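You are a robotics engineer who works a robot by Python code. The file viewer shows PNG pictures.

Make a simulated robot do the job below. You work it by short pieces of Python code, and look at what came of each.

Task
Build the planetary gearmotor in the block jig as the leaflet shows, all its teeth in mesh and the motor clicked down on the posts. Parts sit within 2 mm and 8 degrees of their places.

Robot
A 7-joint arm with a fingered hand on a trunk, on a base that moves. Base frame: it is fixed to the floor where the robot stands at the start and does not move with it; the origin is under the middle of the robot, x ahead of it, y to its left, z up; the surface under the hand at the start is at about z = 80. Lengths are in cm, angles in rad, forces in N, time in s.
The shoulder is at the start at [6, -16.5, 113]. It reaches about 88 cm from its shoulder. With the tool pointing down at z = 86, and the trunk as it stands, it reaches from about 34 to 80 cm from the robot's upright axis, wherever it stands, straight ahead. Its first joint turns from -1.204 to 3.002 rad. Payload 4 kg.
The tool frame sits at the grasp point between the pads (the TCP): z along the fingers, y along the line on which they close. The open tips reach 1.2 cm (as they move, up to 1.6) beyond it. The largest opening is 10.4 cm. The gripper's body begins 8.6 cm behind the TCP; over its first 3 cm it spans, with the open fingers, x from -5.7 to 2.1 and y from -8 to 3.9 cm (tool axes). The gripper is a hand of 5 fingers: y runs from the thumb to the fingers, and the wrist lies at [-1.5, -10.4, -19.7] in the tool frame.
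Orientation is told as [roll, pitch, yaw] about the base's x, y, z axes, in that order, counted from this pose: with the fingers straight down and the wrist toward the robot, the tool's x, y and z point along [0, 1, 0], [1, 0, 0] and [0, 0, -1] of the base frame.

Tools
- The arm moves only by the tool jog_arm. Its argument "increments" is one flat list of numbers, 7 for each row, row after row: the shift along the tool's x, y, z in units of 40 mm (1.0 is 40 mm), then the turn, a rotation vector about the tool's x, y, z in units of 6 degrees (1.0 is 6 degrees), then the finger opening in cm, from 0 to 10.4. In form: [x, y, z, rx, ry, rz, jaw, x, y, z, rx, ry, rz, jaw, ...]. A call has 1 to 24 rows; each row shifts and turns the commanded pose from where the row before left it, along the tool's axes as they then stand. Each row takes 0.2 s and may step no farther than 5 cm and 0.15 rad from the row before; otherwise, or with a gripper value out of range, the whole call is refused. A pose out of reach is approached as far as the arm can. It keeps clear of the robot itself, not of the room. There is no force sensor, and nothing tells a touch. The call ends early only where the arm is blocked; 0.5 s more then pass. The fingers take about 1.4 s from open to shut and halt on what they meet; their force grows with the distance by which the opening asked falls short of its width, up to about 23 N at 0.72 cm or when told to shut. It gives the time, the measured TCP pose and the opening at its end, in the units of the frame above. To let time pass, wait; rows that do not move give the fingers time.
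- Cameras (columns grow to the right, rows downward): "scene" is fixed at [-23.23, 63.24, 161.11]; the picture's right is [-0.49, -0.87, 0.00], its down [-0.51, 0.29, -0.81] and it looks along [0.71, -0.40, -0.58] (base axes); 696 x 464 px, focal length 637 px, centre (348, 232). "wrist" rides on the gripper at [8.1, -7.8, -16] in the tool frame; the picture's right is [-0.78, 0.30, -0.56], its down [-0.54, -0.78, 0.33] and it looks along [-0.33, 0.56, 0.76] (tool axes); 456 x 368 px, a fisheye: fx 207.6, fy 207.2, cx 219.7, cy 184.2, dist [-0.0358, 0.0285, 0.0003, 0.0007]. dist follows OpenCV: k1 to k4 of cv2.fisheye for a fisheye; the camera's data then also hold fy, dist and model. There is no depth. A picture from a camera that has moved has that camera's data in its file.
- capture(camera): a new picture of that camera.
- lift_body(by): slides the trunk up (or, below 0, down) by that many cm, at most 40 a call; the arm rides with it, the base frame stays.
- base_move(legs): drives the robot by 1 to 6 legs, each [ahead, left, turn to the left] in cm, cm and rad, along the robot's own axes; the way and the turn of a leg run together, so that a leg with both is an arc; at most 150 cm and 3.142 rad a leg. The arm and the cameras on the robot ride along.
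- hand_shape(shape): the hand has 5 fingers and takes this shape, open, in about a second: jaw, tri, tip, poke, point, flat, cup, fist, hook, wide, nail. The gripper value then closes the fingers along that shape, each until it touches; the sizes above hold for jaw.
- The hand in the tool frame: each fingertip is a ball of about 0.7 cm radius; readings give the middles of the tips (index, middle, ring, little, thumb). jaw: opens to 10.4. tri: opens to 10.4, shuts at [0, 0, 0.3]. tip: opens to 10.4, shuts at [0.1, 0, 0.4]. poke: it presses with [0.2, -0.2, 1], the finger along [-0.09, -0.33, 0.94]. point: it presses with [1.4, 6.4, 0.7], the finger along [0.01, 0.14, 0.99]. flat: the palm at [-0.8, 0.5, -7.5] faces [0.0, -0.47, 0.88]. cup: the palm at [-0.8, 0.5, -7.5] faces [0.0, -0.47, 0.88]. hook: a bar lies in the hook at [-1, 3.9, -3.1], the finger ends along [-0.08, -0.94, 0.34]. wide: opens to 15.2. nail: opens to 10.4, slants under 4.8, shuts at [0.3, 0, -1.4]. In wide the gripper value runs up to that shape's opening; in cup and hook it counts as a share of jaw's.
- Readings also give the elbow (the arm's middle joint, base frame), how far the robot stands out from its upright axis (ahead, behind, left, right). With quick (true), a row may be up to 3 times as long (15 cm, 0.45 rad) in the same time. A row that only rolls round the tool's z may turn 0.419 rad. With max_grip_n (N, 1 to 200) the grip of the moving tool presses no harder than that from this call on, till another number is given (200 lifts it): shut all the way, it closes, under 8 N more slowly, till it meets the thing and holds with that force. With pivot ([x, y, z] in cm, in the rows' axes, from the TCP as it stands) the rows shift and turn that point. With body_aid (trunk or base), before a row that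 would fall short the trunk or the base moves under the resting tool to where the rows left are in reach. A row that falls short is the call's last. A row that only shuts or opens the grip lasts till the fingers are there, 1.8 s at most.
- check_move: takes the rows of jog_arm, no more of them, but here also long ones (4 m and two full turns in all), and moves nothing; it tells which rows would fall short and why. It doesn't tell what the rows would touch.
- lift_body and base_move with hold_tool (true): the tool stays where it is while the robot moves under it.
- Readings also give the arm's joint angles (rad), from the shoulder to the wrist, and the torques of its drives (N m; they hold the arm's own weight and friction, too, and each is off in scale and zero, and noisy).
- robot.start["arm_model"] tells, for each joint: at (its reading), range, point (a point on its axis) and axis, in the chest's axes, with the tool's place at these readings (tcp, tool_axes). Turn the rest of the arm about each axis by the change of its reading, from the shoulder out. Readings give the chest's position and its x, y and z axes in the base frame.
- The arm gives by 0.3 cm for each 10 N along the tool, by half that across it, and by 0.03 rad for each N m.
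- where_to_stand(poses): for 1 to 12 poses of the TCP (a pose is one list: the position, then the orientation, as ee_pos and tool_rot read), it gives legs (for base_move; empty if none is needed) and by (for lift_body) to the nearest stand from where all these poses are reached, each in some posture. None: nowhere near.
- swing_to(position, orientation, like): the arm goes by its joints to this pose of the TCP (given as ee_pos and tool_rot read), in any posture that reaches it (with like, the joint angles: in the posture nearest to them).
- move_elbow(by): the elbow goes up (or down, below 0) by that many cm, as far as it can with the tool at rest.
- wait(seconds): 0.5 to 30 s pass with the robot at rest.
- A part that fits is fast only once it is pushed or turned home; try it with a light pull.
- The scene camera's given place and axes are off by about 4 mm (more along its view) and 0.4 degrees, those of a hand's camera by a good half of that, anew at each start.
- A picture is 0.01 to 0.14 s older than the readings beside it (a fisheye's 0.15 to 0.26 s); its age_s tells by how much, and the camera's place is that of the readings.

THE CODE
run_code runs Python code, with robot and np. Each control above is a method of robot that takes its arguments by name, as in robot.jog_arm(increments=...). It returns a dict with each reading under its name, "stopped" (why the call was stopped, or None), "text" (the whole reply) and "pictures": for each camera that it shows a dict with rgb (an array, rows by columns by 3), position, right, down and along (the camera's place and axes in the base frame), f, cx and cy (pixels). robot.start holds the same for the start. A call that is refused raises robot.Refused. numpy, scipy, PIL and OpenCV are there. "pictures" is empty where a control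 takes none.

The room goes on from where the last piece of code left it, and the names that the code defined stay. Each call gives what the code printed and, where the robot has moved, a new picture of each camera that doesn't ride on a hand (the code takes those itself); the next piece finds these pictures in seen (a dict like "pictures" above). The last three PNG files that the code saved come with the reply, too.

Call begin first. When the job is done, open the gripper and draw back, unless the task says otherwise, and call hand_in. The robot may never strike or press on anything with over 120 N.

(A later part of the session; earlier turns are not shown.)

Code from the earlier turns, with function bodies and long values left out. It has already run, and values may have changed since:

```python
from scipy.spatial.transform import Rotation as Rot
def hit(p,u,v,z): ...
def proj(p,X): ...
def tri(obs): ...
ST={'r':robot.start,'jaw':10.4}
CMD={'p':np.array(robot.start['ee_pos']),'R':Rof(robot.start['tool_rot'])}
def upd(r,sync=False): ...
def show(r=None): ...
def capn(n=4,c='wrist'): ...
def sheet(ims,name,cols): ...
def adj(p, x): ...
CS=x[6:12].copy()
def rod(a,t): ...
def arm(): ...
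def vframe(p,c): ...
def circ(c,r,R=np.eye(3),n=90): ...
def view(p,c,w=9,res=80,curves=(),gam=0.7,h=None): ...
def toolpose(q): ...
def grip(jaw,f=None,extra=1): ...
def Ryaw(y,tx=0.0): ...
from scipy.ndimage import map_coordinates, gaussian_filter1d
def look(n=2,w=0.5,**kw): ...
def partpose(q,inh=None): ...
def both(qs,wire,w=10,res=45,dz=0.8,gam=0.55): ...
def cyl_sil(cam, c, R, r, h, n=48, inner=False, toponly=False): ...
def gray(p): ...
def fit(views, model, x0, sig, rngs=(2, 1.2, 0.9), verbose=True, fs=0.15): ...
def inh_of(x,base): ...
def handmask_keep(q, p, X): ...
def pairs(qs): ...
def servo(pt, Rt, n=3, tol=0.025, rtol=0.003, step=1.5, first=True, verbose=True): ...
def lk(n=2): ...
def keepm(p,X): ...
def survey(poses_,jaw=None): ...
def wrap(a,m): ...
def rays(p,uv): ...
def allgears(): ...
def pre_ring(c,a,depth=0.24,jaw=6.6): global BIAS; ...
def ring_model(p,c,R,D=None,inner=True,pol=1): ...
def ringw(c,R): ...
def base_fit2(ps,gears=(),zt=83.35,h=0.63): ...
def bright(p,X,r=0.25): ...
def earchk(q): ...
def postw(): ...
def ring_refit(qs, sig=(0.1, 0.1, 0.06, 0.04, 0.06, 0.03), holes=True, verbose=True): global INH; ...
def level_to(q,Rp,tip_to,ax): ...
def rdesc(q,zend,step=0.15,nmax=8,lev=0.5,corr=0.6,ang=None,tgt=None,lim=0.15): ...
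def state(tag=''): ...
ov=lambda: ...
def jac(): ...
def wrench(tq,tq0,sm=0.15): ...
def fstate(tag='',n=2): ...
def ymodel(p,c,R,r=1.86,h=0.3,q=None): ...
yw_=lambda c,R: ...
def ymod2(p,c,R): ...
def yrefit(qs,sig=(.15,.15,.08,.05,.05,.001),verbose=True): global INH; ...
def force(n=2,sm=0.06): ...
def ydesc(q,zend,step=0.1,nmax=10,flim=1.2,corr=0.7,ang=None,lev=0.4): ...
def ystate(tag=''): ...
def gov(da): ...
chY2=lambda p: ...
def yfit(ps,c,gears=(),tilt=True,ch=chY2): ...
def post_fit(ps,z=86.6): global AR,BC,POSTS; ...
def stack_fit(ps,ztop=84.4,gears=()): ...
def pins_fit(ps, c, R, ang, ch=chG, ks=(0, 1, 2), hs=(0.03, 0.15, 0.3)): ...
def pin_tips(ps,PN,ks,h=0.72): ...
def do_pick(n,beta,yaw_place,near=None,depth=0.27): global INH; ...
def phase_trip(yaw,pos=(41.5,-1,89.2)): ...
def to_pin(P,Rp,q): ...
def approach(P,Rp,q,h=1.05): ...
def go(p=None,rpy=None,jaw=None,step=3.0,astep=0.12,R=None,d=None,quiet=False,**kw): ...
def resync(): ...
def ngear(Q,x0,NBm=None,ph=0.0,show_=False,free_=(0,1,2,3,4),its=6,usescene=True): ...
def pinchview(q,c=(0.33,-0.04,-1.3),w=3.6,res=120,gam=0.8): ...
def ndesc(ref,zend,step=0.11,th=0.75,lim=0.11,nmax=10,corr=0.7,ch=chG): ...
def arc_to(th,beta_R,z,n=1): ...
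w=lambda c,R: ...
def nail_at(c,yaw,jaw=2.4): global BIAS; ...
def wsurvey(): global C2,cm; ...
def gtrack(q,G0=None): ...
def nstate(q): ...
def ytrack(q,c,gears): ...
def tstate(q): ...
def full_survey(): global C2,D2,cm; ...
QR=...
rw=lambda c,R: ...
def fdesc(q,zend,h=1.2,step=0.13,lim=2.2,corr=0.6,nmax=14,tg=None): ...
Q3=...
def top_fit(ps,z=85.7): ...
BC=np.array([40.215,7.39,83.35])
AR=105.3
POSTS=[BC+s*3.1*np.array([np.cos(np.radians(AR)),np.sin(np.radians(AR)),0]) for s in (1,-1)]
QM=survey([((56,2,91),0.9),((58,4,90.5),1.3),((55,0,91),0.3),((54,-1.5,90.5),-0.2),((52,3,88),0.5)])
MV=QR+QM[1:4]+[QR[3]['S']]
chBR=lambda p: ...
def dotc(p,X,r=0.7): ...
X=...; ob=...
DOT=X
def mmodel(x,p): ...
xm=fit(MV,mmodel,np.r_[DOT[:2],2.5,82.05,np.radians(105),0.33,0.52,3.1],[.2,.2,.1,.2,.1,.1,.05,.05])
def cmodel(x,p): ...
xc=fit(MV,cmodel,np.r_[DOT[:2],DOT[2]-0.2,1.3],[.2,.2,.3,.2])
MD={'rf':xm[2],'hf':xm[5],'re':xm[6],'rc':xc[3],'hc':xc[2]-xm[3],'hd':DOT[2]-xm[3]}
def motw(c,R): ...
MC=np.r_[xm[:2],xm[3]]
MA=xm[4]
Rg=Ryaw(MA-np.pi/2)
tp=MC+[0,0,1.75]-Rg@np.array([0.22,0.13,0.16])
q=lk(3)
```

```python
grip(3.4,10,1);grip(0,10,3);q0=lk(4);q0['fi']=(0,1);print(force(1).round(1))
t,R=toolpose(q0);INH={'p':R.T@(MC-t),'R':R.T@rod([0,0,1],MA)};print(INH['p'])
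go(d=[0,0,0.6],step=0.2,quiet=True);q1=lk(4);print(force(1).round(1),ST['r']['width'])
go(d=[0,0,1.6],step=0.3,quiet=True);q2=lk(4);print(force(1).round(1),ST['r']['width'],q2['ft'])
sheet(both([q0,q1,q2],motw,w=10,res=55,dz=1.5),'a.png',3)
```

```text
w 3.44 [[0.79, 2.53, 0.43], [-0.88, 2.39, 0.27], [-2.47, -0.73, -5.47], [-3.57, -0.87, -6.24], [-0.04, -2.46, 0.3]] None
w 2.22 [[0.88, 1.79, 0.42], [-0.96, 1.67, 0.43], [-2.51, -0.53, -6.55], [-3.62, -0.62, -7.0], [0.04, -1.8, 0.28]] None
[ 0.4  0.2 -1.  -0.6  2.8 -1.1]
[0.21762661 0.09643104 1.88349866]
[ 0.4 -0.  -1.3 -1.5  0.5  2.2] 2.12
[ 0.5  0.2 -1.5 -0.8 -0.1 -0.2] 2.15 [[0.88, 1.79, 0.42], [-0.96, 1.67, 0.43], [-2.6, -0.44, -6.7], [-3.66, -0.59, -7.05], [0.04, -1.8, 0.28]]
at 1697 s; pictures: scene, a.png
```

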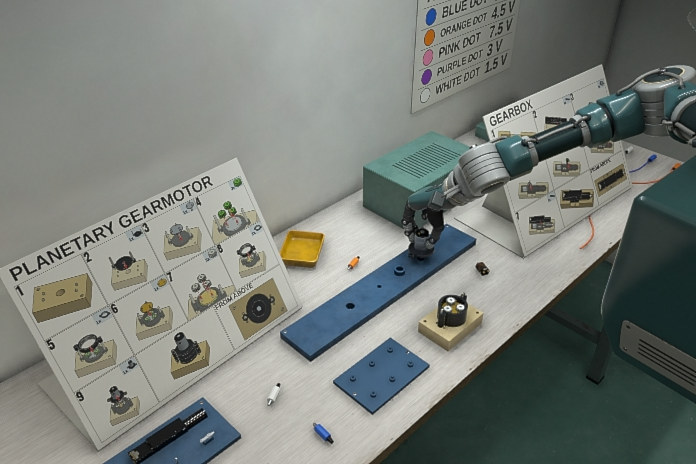

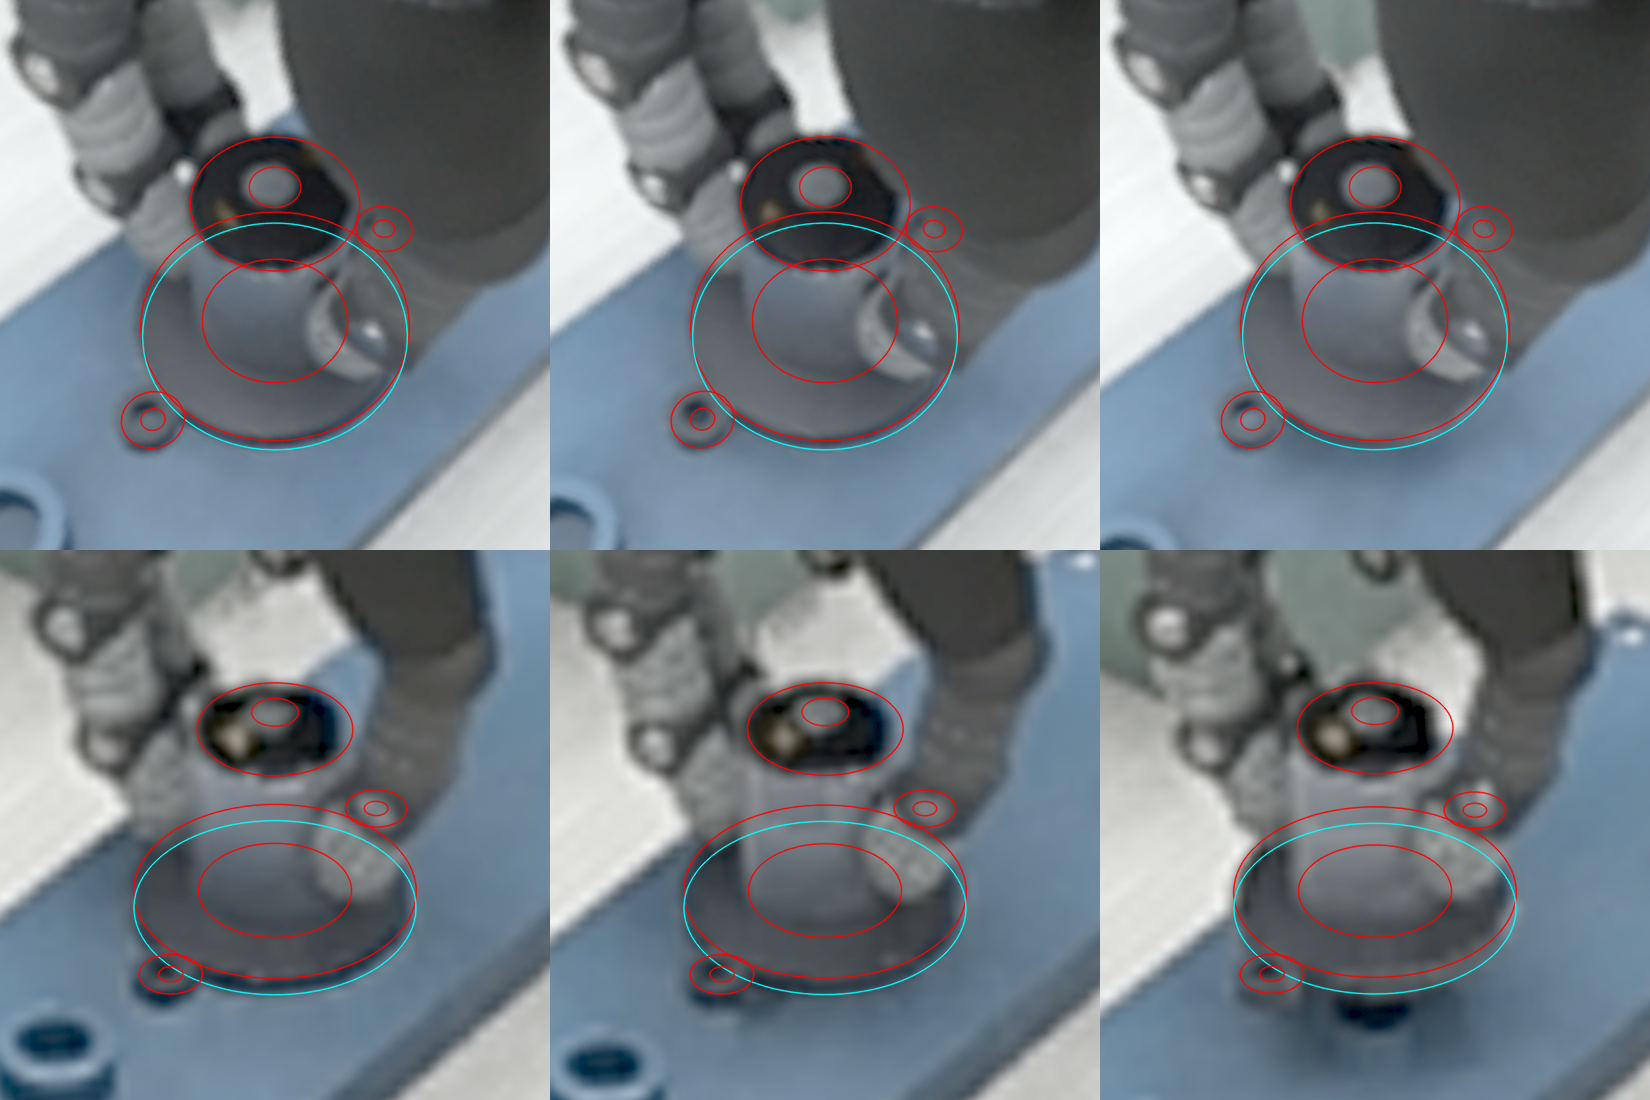

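```python
go(d=[0,0,5.5],step=1.0,quiet=True);show()
go([43.5,-1.8,91.5],step=1.5,quiet=True);go([41,-3.2,89],step=0.8,quiet=True);qa=lk(6);go(d=[-0.4,-0.6,-0.3],quiet=True);qb=lk(6)
for p in (qa,qb): p['fi']=(0,1)
def motor_model(p,c,R,flange=True,holes=True):
    q=p['W'];cam=p['position'];o=[];u_=R[:,2];sc=np.linalg.norm(proj(p,c+0.1*vframe(p,c)[1])-proj(p,c))/0.1
    def notcan(X):
        uv=proj(p,X);k=np.ones(len(X),bool)
        for h in np.arange(0,3.8,0.5): k&=np.linalg.norm(uv-proj(p,c+h*u_),axis=1)>sc*1.8
        return k
    if flange:
        X,T,N=cyl_sil(cam,c,R,MD['rf'],MD['hf'],n=90);a=np.degrees(np.arctan2(N@R[:,1],N@R[:,0]));keep=(np.abs(wrap(a,180))>18)&handmask_keep(q,p,X)&notcan(X);o.append((X,T,N,1,gray,10,keep))
        ce=c+3.1*R[:,0];X,T,N=cyl_sil(cam,ce,R,MD['re'],MD['hf'],n=30);o.append((X,T,N,1,gray,10,((N@R[:,0])>-0.1)))
    X,T,N=cyl_sil(cam,c+MD['hc']*u_,R,MD['rc'],0,n=60,toponly=True);tt,Rt=toolpose(q);nt=N@Rt;keep=(nt[:,0]*0.5+nt[:,1]*0.86>-0.45)|(nt[:,0]>0.35);o.append((X,T,N,1,gray,4,keep))
    X,T,N=cyl_sil(cam,c+MD['hd']*u_,R,MD.get('rd',0.45),0,n=20,toponly=True);o.append((X,T,N,-1,gray,4,None))
    return o
def motor_refit(qs,sig=(.1,.1,.06,.04,.04,.04),verbose=True,**kw):
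    global INH
    I0=dict(INH);views=pairs(qs)
    x=fit(views,lambda x,p:motor_model(p,*partpose(p['W'],inh_of(x,I0)),**kw),np.zeros(6),sig,verbose=verbose);INH=inh_of(x,I0);c,R=partpose(qs[-1])
    print('  ears rel. posts',[(c+s*3.1*R[:,0]-MD['hf']*R[:,2]-np.r_[P[:2],86.6]).round(3).tolist() for s,P in zip((1,-1),POSTS)],'tilt',R[:2,2].round(3),'ang',np.degrees(np.arctan2(R[1,0],R[0,0])).round(2),'inh',INH['p'].round(2))
    return c,R
I_pick=dict(INH)
motor_refit([qa,qb]);motor_refit([qa,qb]);print(qb['ft']);show()
sheet(both([qa,qb],motw,w=9,res=54,dz=1.5)+both([qa,qb],None,w=9,res=54,dz=1.5),'a.png',4)
```

```text
t 1698.8 pos [57.61, 1.61, 91.76] rot [0.002, -0.004, 0.272] w 2.14 stop None | cmd [57.66  1.88 91.54] [ 0.008 -0.006  0.279]
fit n 446 med 0.17 x [0.026, 0.102, -0.051, -0.019, 0.003, 0.024] sd [0.005, 0.006, 0.012, 0.002, 0.002, 0.003]
  ears rel. posts [[0.616, -10.833, 0.163], [0.53, -10.856, 0.126]] tilt [-0.016 -0.01 ] ang 104.48 inh [0.24 0.2  1.83]
fit n 444 med 0.168 x [0.001, -0.001, -0.004, -0.001, -0.0, 0.0] sd [0.005, 0.006, 0.011, 0.002, 0.002, 0.003]
  ears rel. posts [[0.616, -10.833, 0.166], [0.529, -10.855, 0.131]] tilt [-0.017 -0.01 ] ang 104.47 inh [0.24 0.2  1.83]
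[[0.75, 1.81, 0.26], [-0.95, 1.75, 0.43], [-2.6, -0.44, -6.7], [-3.66, -0.59, -7.05], [0.04, -1.8, 0.28]]
t 1705.0 pos [40.48, -3.78, 89.16] rot [0.002, -0.004, 0.272] w 2.16 stop None | cmd [40.6 -3.8 88.7] [ 0.008 -0.006  0.279]
at 1705 s; pictures: scene, a.png
```

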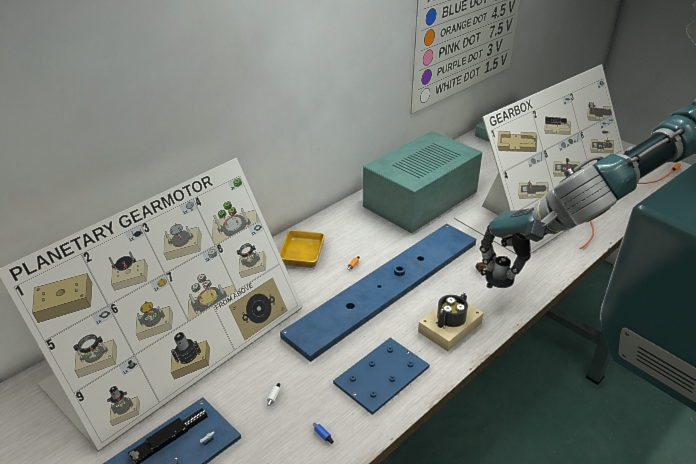

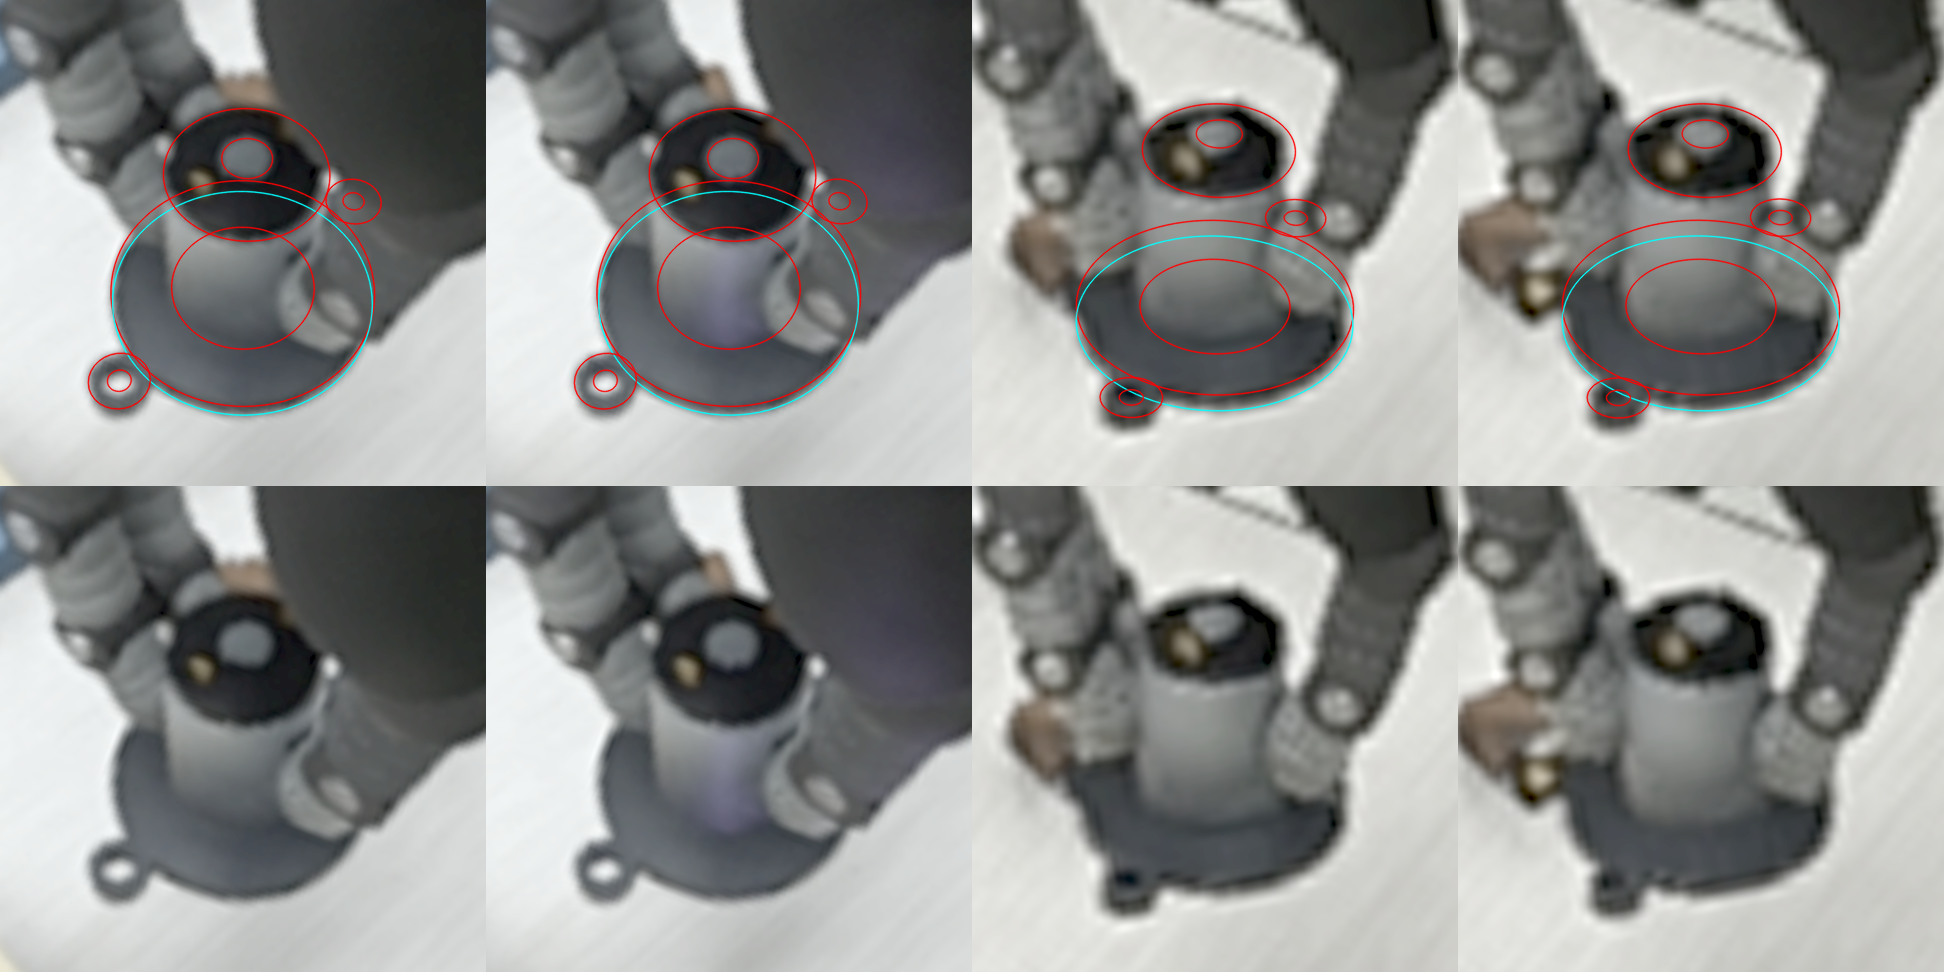

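```python
Rp=rod([0,0,1],np.radians(AR));TG=np.array([40.21,7.39,0]);HF=MD['hf']
go(d=[0,0,2.8],step=0.8,quiet=True);q=look(2);print(partpose(q)[0])
level_to(q,Rp,[TG[0],TG[1],89.3],HF);q=lk(3);q['fi']=(0,1);I_w=dict(INH);motor_refit([q],verbose=False);show()
level_to(q,Rp,[TG[0],TG[1],87.7],HF);q=lk(3);q['fi']=(0,1);motor_refit([q],verbose=False)
level_to(q,Rp,[TG[0],TG[1],87.05],HF);q=lk(5);q['fi']=(0,1);motor_refit([q]);print(q['ft'])
free=np.mean([upd(robot.wait(seconds=0.5))['joint torques'] for i in range(4)],0)
mw=lambda c,R:motw(c,R)+postw()
sheet(both([q],mw,w=10,res=60,dz=0)+both([q],None,w=10,res=60,dz=0),'a.png',2)
```

```text
[40.73396381 -3.43358603 89.93387413]
  ears rel. posts [[-0.015, -0.047, 2.75], [0.03, -0.034, 2.723]] tilt [-0.013 -0.008] ang 105.74 inh [0.24 0.18 1.81]
t 1712.0 pos [40.18, 7.01, 91.56] rot [-0.001, 0.015, 0.281] w 2.09 stop None | cmd [40.11  7.04 91.25] [0.004 0.012 0.293]
  ears rel. posts [[0.018, -0.088, 1.037], [0.031, -0.084, 1.112]] tilt [0.014 0.017] ang 105.42 inh [0.22 0.21 1.86]
fit n 175 med 0.163 x [-0.041, 0.05, 0.039, -0.005, -0.006, -0.003] sd [0.013, 0.016, 0.019, 0.003, 0.003, 0.005]
  ears rel. posts [[-0.0, 0.055, 0.394], [0.029, 0.063, 0.416]] tilt [-0.005  0.002] ang 105.58 inh [0.18 0.26 1.9 ]
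[[0.86, 1.86, 0.44], [-0.93, 1.87, 0.41], [-2.6, -0.44, -6.7], [-3.66, -0.59, -7.05], [0.04, -1.8, 0.28]]
at 1717 s; pictures: scene, a.png
```

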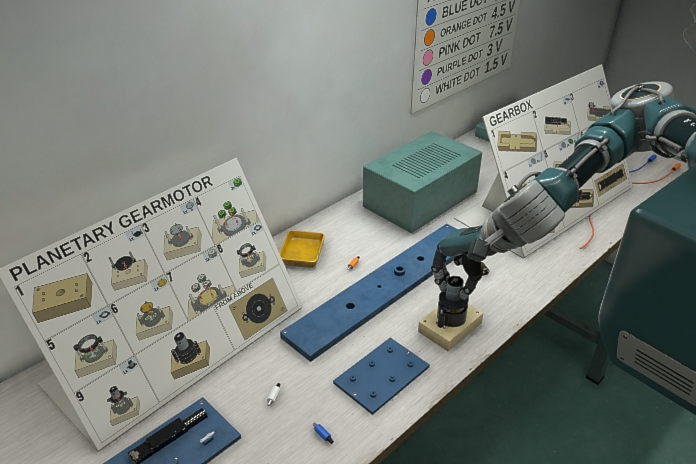

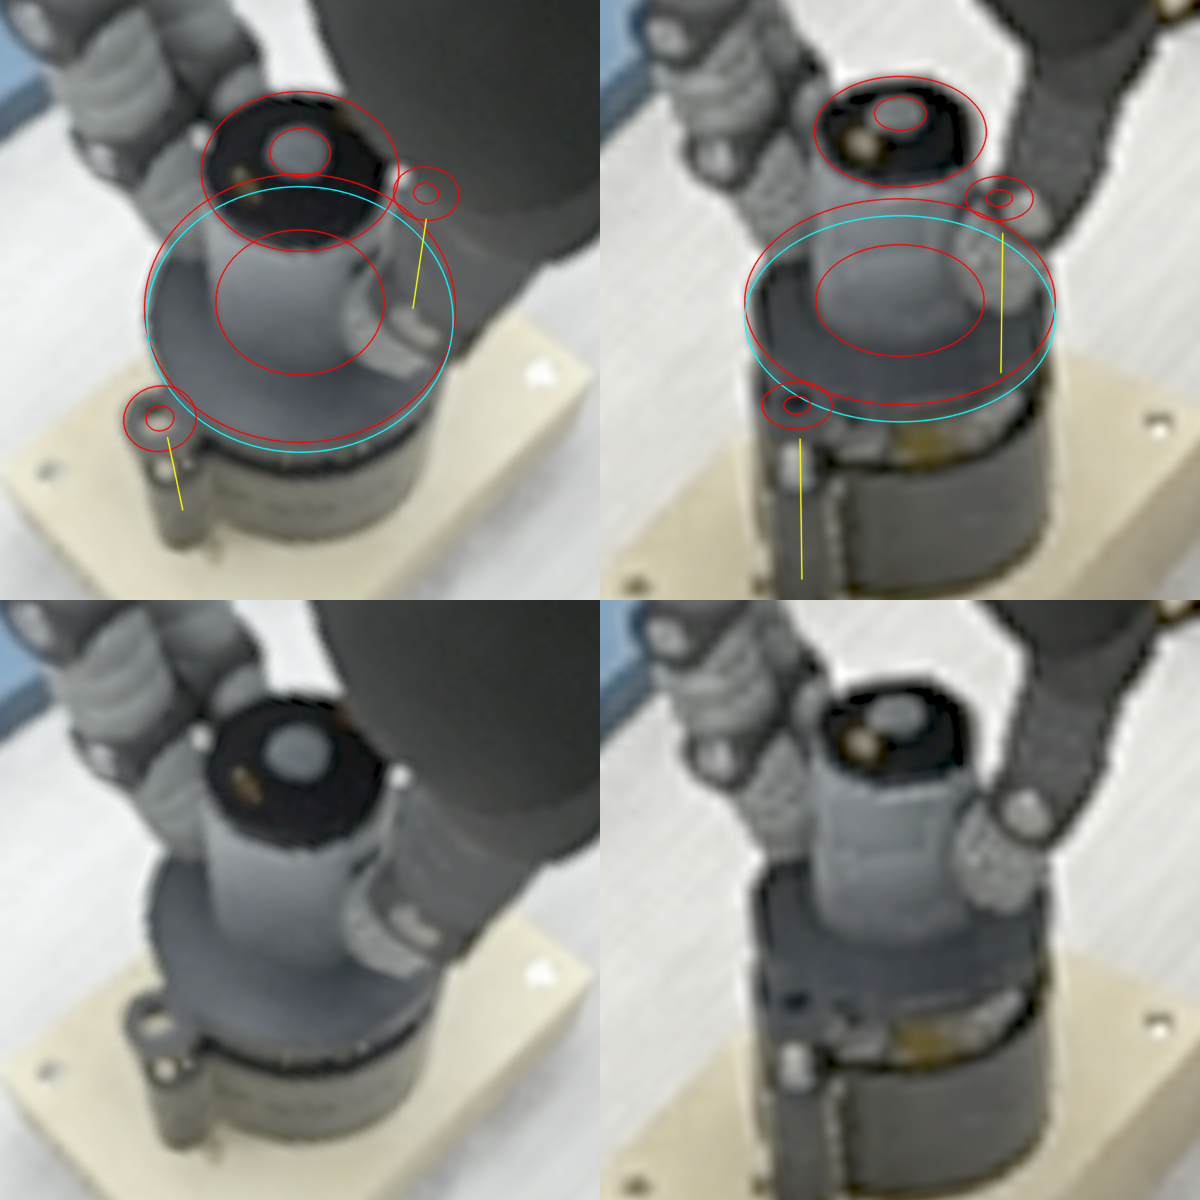

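```python
for k in (0,1):
    sheet([view(p,np.r_[POSTS[k][:2],86.1],2.4,100,[(np.array([np.r_[POSTS[k][:2],85.7],np.r_[POSTS[k][:2],86.6]]),(255,0,0)),circ(np.r_[POSTS[k][:2],85.7],0.55)],gam=0.8) for p in Q3]+[view(p,np.r_[POSTS[k][:2],86.1],2.4,100,gam=0.8) for p in Q3],'ab'[k]+'.png',8)
print(post_fit(Q3[:6],86.5))
for k in (0,1):
    X=np.r_[POSTS[k][:2],86.4];ob=[bright(p,X,0.3) for p in Q3[:6]];print(tri(ob)[0].round(3),POSTS[k])
```

```text
posts [40.23   7.321 86.5  ] 104.7 6.437
(array([40.23015305,  7.32066368, 86.5       ]), np.float64(104.69531497537277))
[39.382 10.415 86.632] [39.39699355 10.380128   83.35      ]
[40.99   4.318 86.652] [41.03300645  4.399872   83.35      ]
at 1717 s; pictures: a.png, b.png
```

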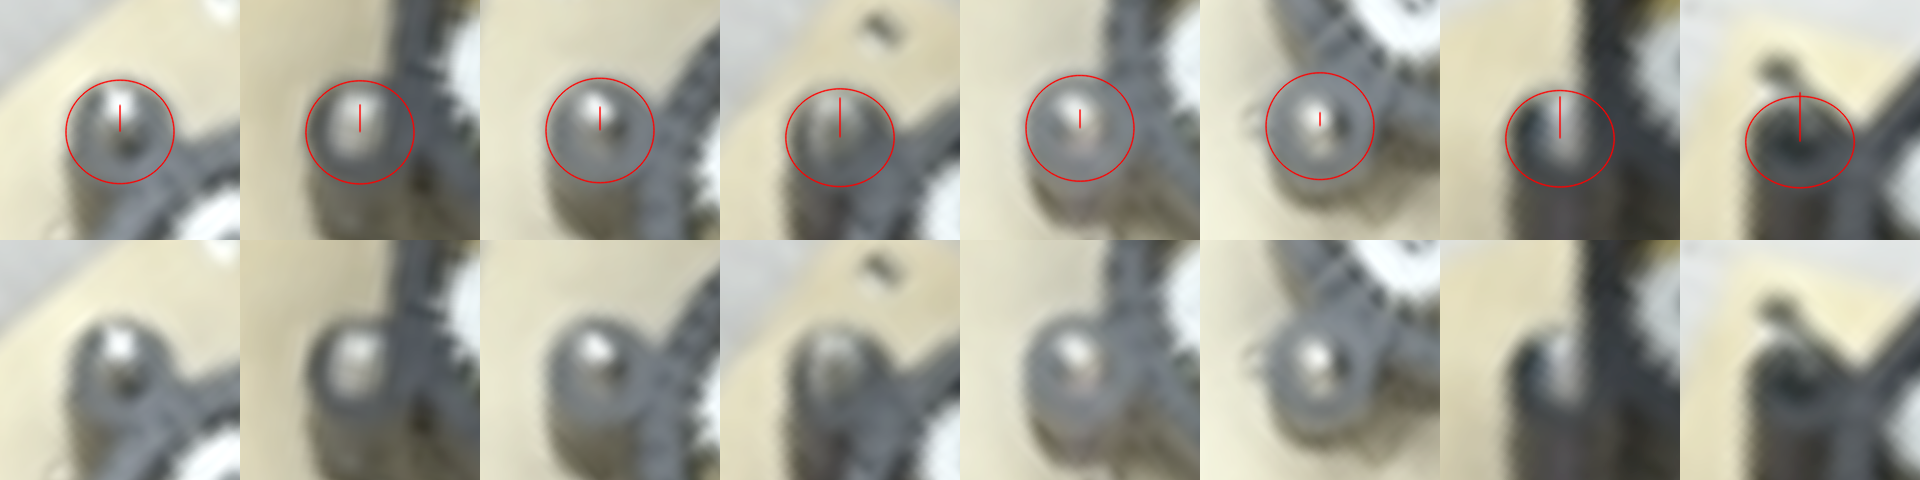

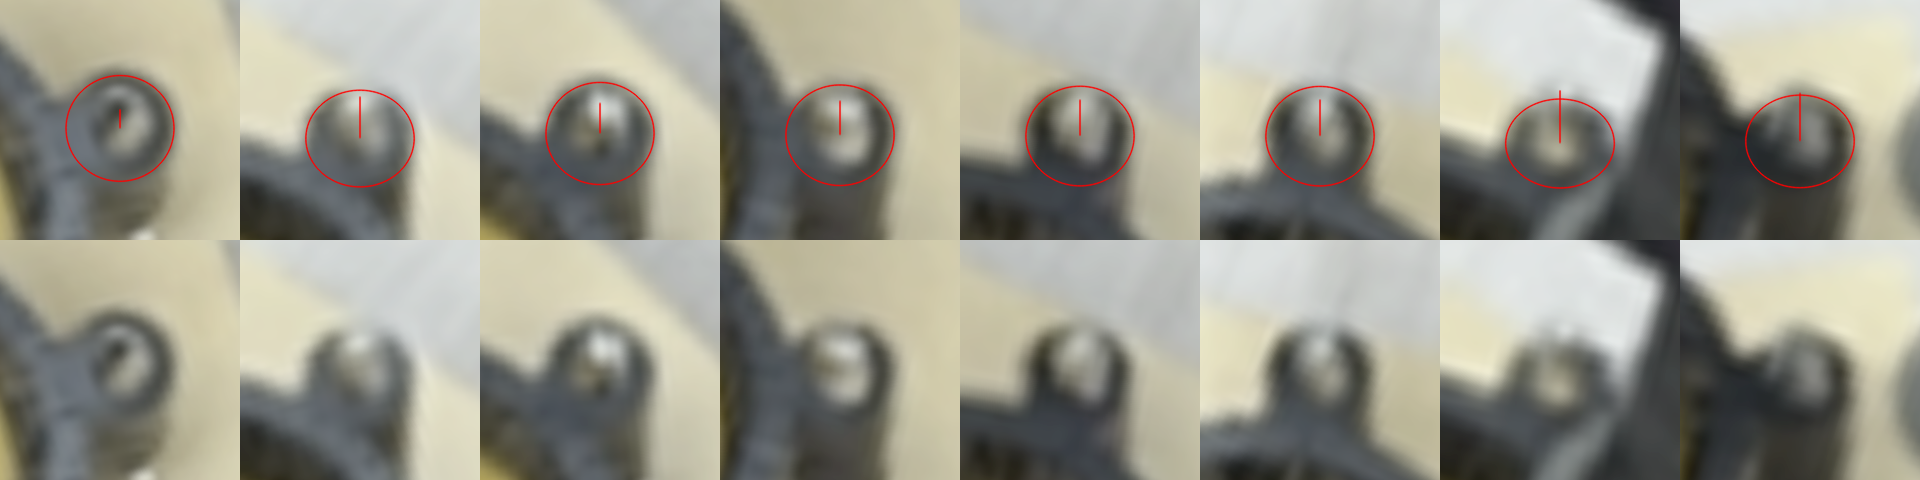

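```python
cw=postw()+[circ(np.r_[POSTS[0][:2],z],0.55) for z in (82.72,85.7)]+[circ(np.r_[BC[:2],z],2.59) for z in (82.72,85.7)]
ims=[view(p,np.r_[BC[:2],84.3],8,60,cw,gam=0.55) for p in (Q3[4]['S'],q['S'],Q3[6],q)]+[view(p,np.r_[BC[:2],84.3],8,60,gam=0.55) for p in (Q3[4]['S'],q['S'],Q3[6],q)]
sheet(ims,'a.png',4);print(q['dx'].round(3),Q3[6]['dx'].round(3))
```

```text
[-0.046 -0.052  0.09  -0.    -0.001  0.   ] [ 0.074 -0.007  0.047  0.001  0.     0.   ]
at 1717 s; pictures: a.png
```

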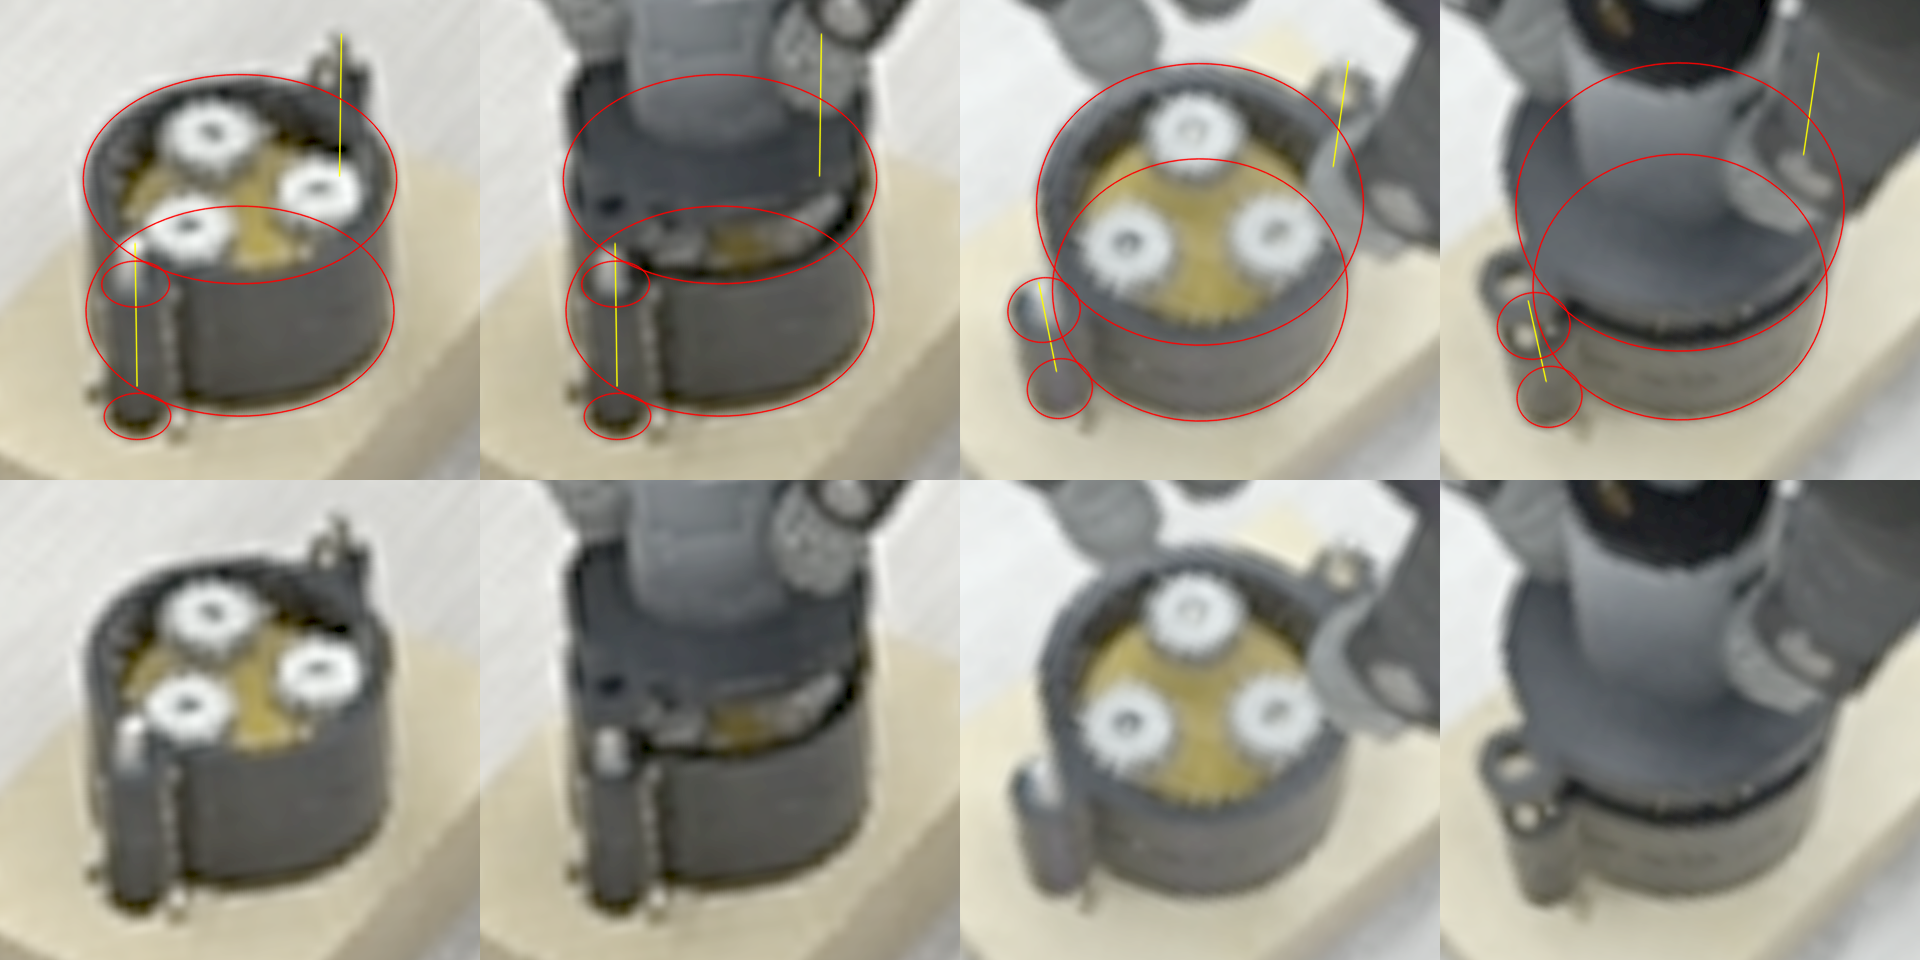

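```python
def motor_model(p,c,R,flange=True,holes=True):
    q=p['W'];cam=p['position'];o=[];u_=R[:,2];sc=np.linalg.norm(proj(p,c+0.1*vframe(p,c)[1])-proj(p,c))/0.1;g=gray(p)
    def notcan(X):
        uv=proj(p,X);k=np.ones(len(X),bool)
        for h in np.arange(0,3.8,0.5): k&=np.linalg.norm(uv-proj(p,c+h*u_),axis=1)>sc*1.8
        return k
    def brightbg(X,N):
        # the ray just outside the edge must miss the stack
        Y=X+0.3*N;d=Y-cam;k=np.ones(len(X),bool)
        for z in np.arange(82.7,85.8,0.3):
            Z=cam+d*((z-cam[2])/d[:,2])[:,None];k&=np.linalg.norm(Z[:,:2]-BC[:2],axis=1)>2.65
            for P_ in POSTS: k&=np.linalg.norm(Z[:,:2]-P_[:2],axis=1)>0.6
        return k
    X,T,N=cyl_sil(cam,c,R,MD['rf'],MD['hf'],n=120);a=np.degrees(np.arctan2(N@R[:,1],N@R[:,0]));keep=(np.abs(wrap(a,180))>18)&handmask_keep(q,p,X)&notcan(X)&brightbg(X,N);o.append((X,T,N,1,gray,10,keep))
    ce=c+3.1*R[:,0];X,T,N=cyl_sil(cam,ce,R,MD['re'],MD['hf'],n=36);o.append((X,T,N,1,gray,10,((N@R[:,0])>-0.1)&brightbg(X,N)))
    X,T,N=cyl_sil(cam,c+MD['hc']*u_,R,MD['rc'],0,n=60,toponly=True);tt,Rt=toolpose(q);nt=N@Rt;keep=(nt[:,0]*0.5+nt[:,1]*0.86>-0.45)|(nt[:,0]>0.35);o.append((X,T,N,1,gray,4,keep&(p is q)))
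    X,T,N=cyl_sil(cam,c+MD['hd']*u_,R,MD.get('rd',0.45),0,n=20,toponly=True);o.append((X,T,N,-1,gray,4,None))
    return o
INH=dict(I_w);motor_refit([qa,qb],sig=(.1,.1,.015,.04,.04,.04));I_w=dict(INH)
def mfit(q,verbose=False):
    global INH
    q['fi']=(0,1);I1=dict(INH);INH={'p':np.r_[I1['p'][:2],I_w['p'][2]],'R':I1['R']};return motor_refit([q],sig=(.06,.06,.015,.02,.02,.02),verbose=verbose)
mfit(q,True);mfit(q,True)
level_to(q,Rp,[TG[0],TG[1],86.8],HF);q=lk(5);mfit(q)
sheet(both([q],mw,w=10,res=48,dz=0)+both([q],None,w=10,res=48,dz=0),'a.png',4)
```

```text
fit n 427 med 0.157 x [0.002, 0.001, 0.008, 0.0, 0.003, 0.0] sd [0.005, 0.005, 0.009, 0.002, 0.002, 0.002]
  ears rel. posts [[0.616, -10.829, 0.167], [0.528, -10.852, 0.114]] tilt [-0.015 -0.013] ang 104.47 inh [0.25 0.2  1.84]
fit n 127 med 0.176 x [-0.023, -0.003, -0.0, -0.003, -0.013, -0.012] sd [0.011, 0.014, 0.014, 0.003, 0.003, 0.005]
  ears rel. posts [[-0.06, 0.088, 0.473], [-0.068, 0.086, 0.463]] tilt [ 0.003 -0.001] ang 105.22 inh [0.22 0.2  1.84]
fit n 127 med 0.173 x [-0.003, 0.004, -0.0, -0.001, -0.001, -0.001] sd [0.011, 0.014, 0.014, 0.003, 0.003, 0.005]
  ears rel. posts [[-0.059, 0.085, 0.471], [-0.06, 0.085, 0.465]] tilt [ 0.002 -0.001] ang 105.29 inh [0.22 0.2  1.84]
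  ears rel. posts [[0.214, 0.051, 0.142], [-0.029, -0.01, 0.179]] tilt [0.004 0.007] ang 102.99 inh [0.27 0.19 1.85]
at 1718 s; pictures: scene, a.png
```

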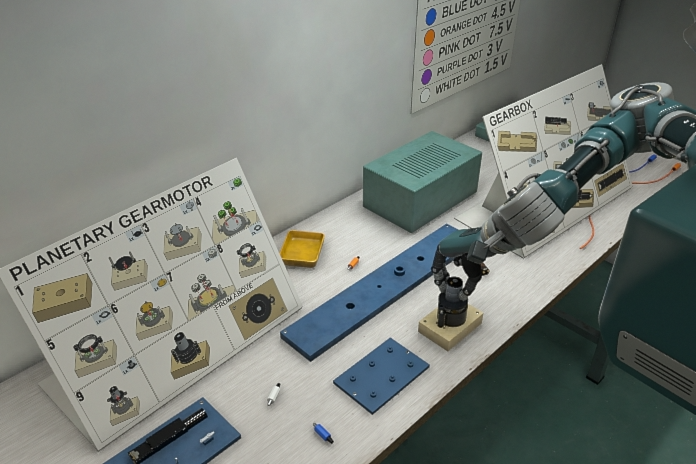

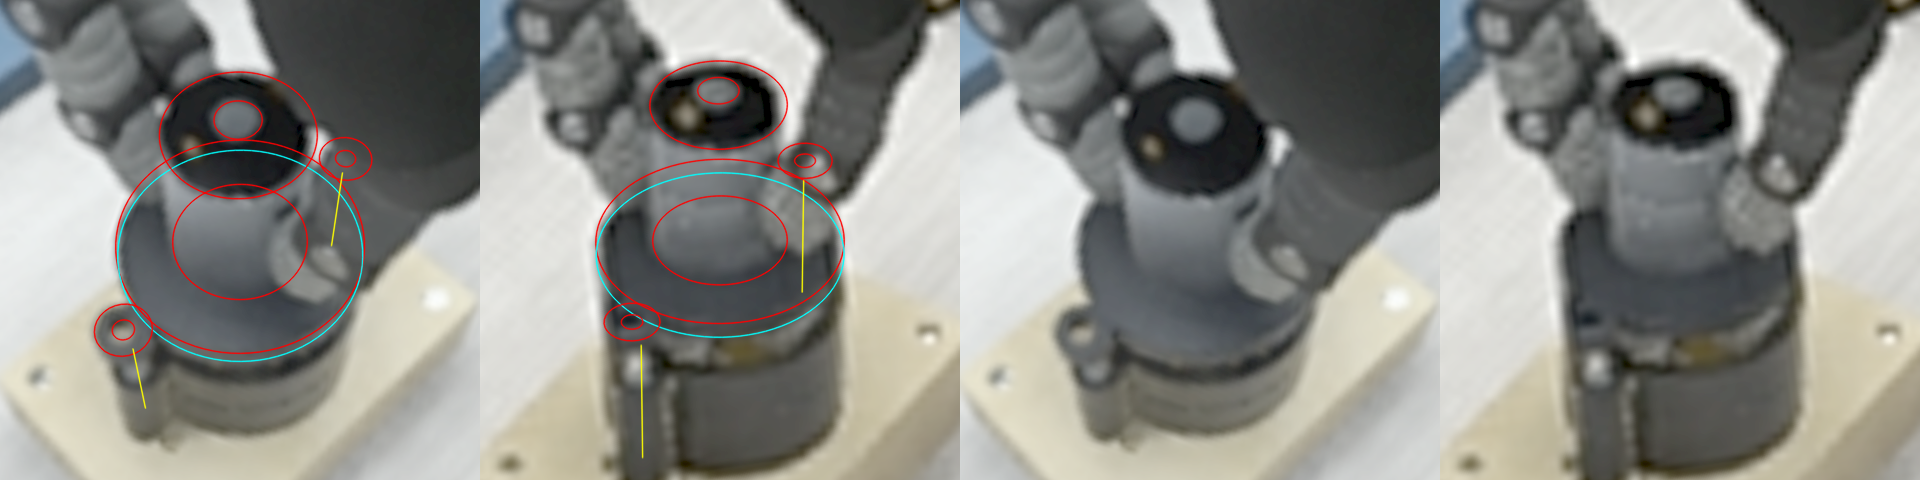

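```python
def mstep(q,z,lev=0.8,corr=0.8,ang=None):
    Rp=rod([0,0,1],np.radians(AR if ang is None else ang));c,R=partpose(q);tip=c-HF*R[:,2]
    rv=Rot.from_matrix(Rp@R.T).as_rotvec()*lev;to=np.r_[tip[:2]+corr*(TG[:2]-tip[:2]),z]
    level_to(q,Rot.from_rotvec(rv).as_matrix()@R,to,HF);q=lk(4);tq=ST['r']['joint torques'];c,R=mfit(q);q['w']=wrench(tq,free,0.06)
    q['e']=max(np.linalg.norm((c+s*3.1*R[:,0]-HF*R[:,2]-P_)[:2]) for s,P_ in zip((1,-1),POSTS));q['z']=c[2]-HF
    print('     z',round(q['z'],2),'cmdz',round(CMD['p'][2]-toolpose(q)[0][2],2),'F',q['w'][:3].round(1),'M',q['w'][3:].round(0));return q
for i in range(4):
    q=mstep(q,86.75)
    if q['e']<0.075: break
Lm=[q]
for z in (86.6,86.47,86.35):
    if q['e']>0.11 and q['z']>86.55: q=mstep(q,q['z'])
    q=mstep(q,z,lev=0.6,corr=0.6);Lm.append(q)
    if q['w'][2]>2: break
sheet([view(p,np.r_[POSTS[0][:2],86.3],3.5,110,gam=0.6) for p in Lm]+[view(p['S'],np.r_[POSTS[0][:2],86.3],3.5,110,gam=0.6) for p in Lm],'b.png',len(Lm))
sheet(both([q],mw,w=10,res=48,dz=0)+both([q],None,w=10,res=48,dz=0),'a.png',4)
```

```text
ears rel. posts [[0.014, -0.0, 0.058], [-0.052, -0.018, 0.062]] tilt [-0.011 -0.002] ang 104.67 inh [0.24 0.18 1.83]
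     z 86.66 cmdz -0.17 F [ 0.1 -0.1  0.1] M [-1.  3. -2.]
  ears rel. posts [[-0.075, -0.105, 0.02], [0.027, -0.076, 0.034]] tilt [0.003 0.003] ang 106.28 inh [0.19 0.15 1.84]
     z 86.63 cmdz -0.2 F [-0.4 -0.3  1.3] M [-1.  3.  4.]
  ears rel. posts [[-0.044, -0.114, 0.056], [0.012, -0.099, 0.011]] tilt [ 0.011 -0.004] ang 105.84 inh [0.21 0.14 1.85]
     z 86.63 cmdz -0.21 F [ 0.2 -0.  -0.2] M [-0.  1.  1.]
  ears rel. posts [[-0.017, -0.018, -0.109], [-0.007, -0.015, -0.089]] tilt [0.008 0.006] ang 105.4 inh [0.21 0.13 1.84]
     z 86.5 cmdz -0.24 F [-0.7 -0.   1.3] M [-2. -2.  2.]
  ears rel. posts [[-0.067, -0.004, -0.126], [-0.053, -0.0, -0.091]] tilt [0.001 0.006] ang 105.43 inh [0.2  0.13 1.84]
     z 86.49 cmdz -0.38 F [0.4 0.1 1.6] M [ 2.  2. -2.]
at 1723 s; pictures: scene, b.png, a.png
```

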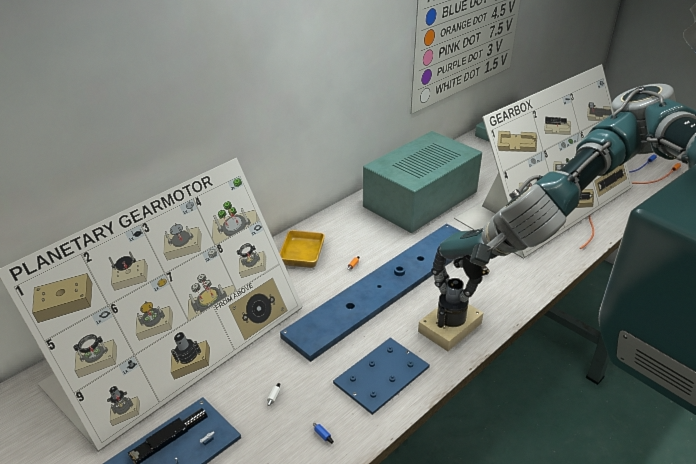

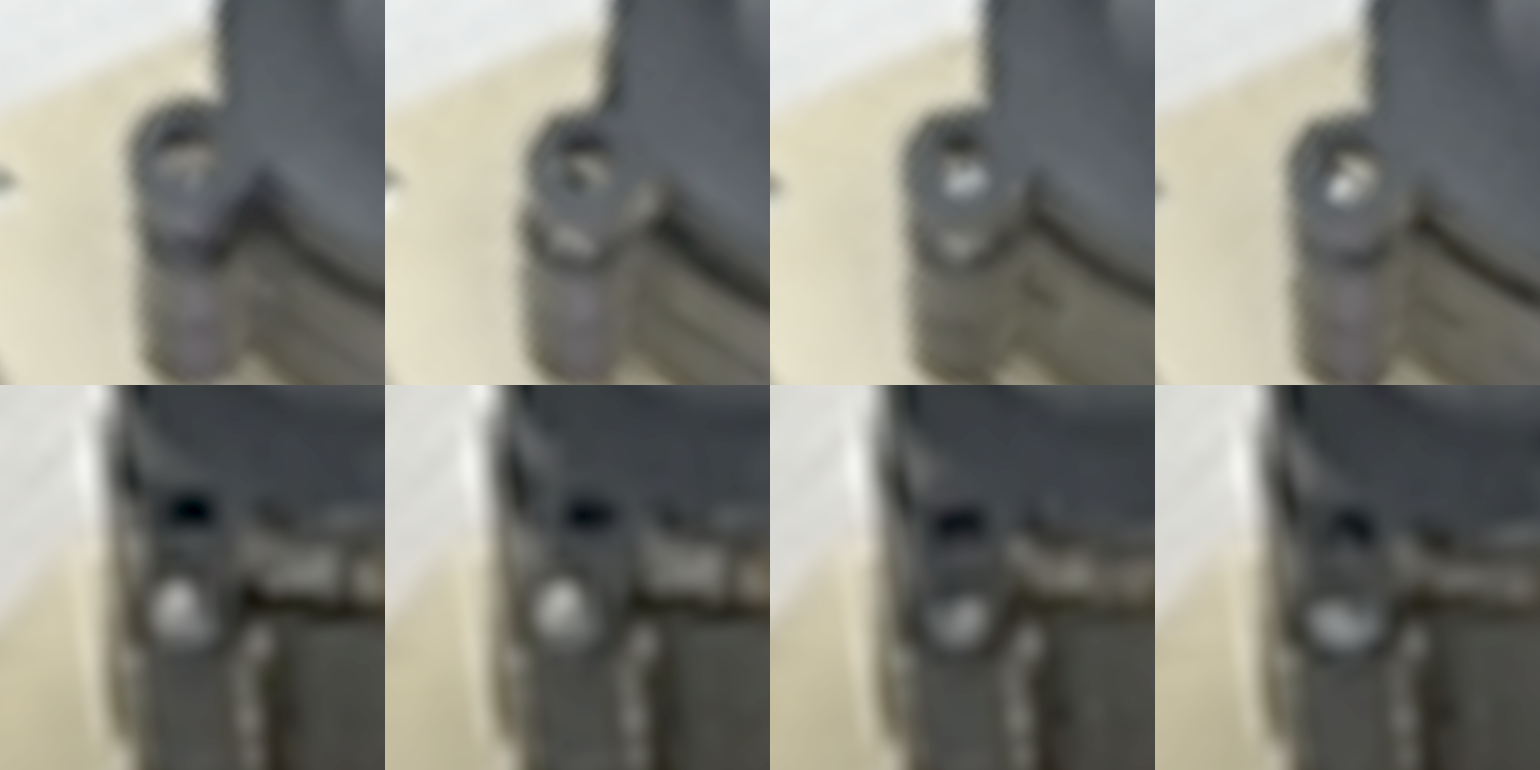

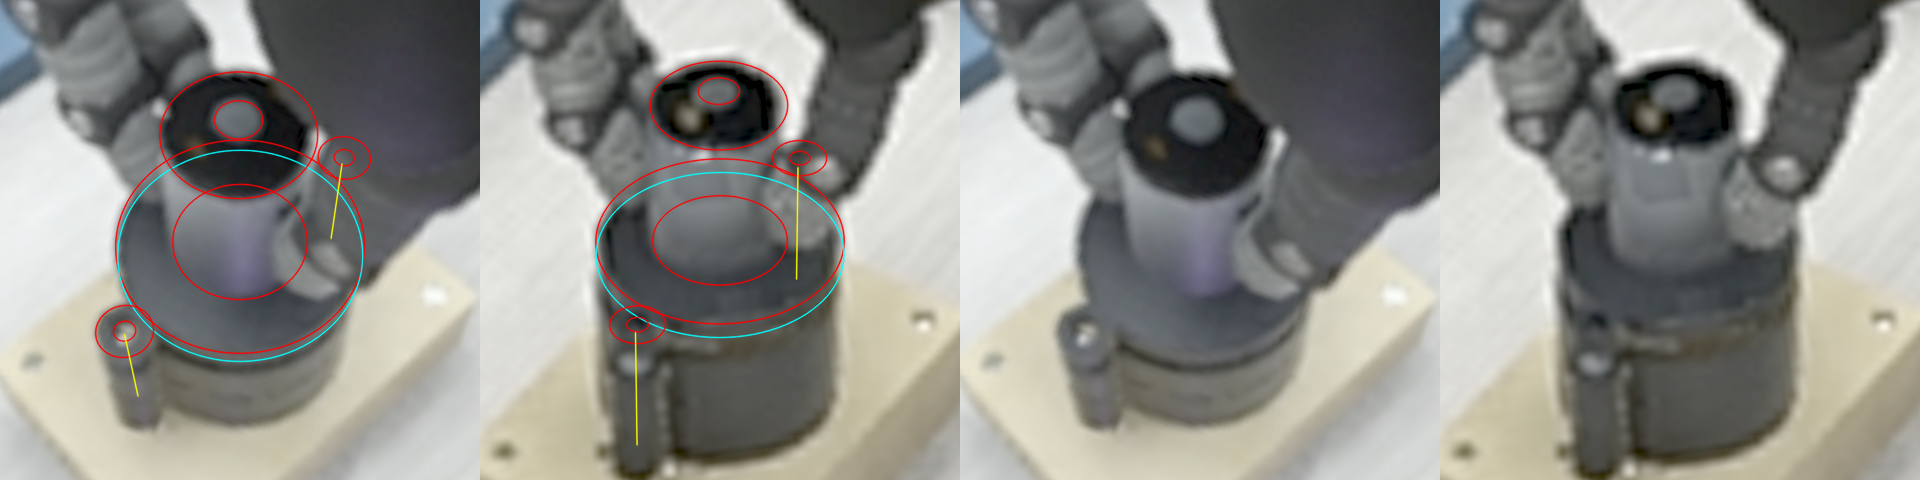

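```python
def mstate(tag=''):
    T=[upd(robot.wait(seconds=0.5))['joint torques'] for i in range(2)];q=look(3,0);q['S']=adj(capn(3,'scene'),CS);q['ft']=ST['r']['fingertips'];c,R=mfit(q);q['w']=wrench(np.mean(T,0),free,0.1);q['z']=c[2]-HF
    print('   ',tag,'z',round(q['z'],2),'tcp',toolpose(q)[0].round(2),'cmdz',round(CMD['p'][2]-toolpose(q)[0][2],2),'F',q['w'][:3].round(1),'M',q['w'][3:].round(0),ST['r']['width']);return q
q=mstate();go(d=[0.04,0,-0.1],quiet=True);q=mstate('more')
sheet(both([q],mw,w=10,res=48,dz=0)+both([q],None,w=10,res=48,dz=0),'a.png',4)
```

```text
ears rel. posts [[-0.075, 0.002, -0.128], [-0.062, 0.006, -0.091]] tilt [-0.     0.006] ang 105.42 inh [0.2  0.13 1.84]
     z 86.49 tcp [40.09  7.16 88.71] cmdz -0.38 F [0.7 0.5 1.2] M [-4.  6.  0.] 2.07
  ears rel. posts [[-0.002, 0.007, -0.2], [-0.035, -0.002, -0.145]] tilt [0.002 0.01 ] ang 104.98 inh [0.18 0.13 1.84]
    more z 86.43 tcp [40.14  7.17 88.64] cmdz -0.41 F [0.1 0.6 5.2] M [-2.  4. -5.] 2.15
at 1725 s; pictures: scene, a.png
```

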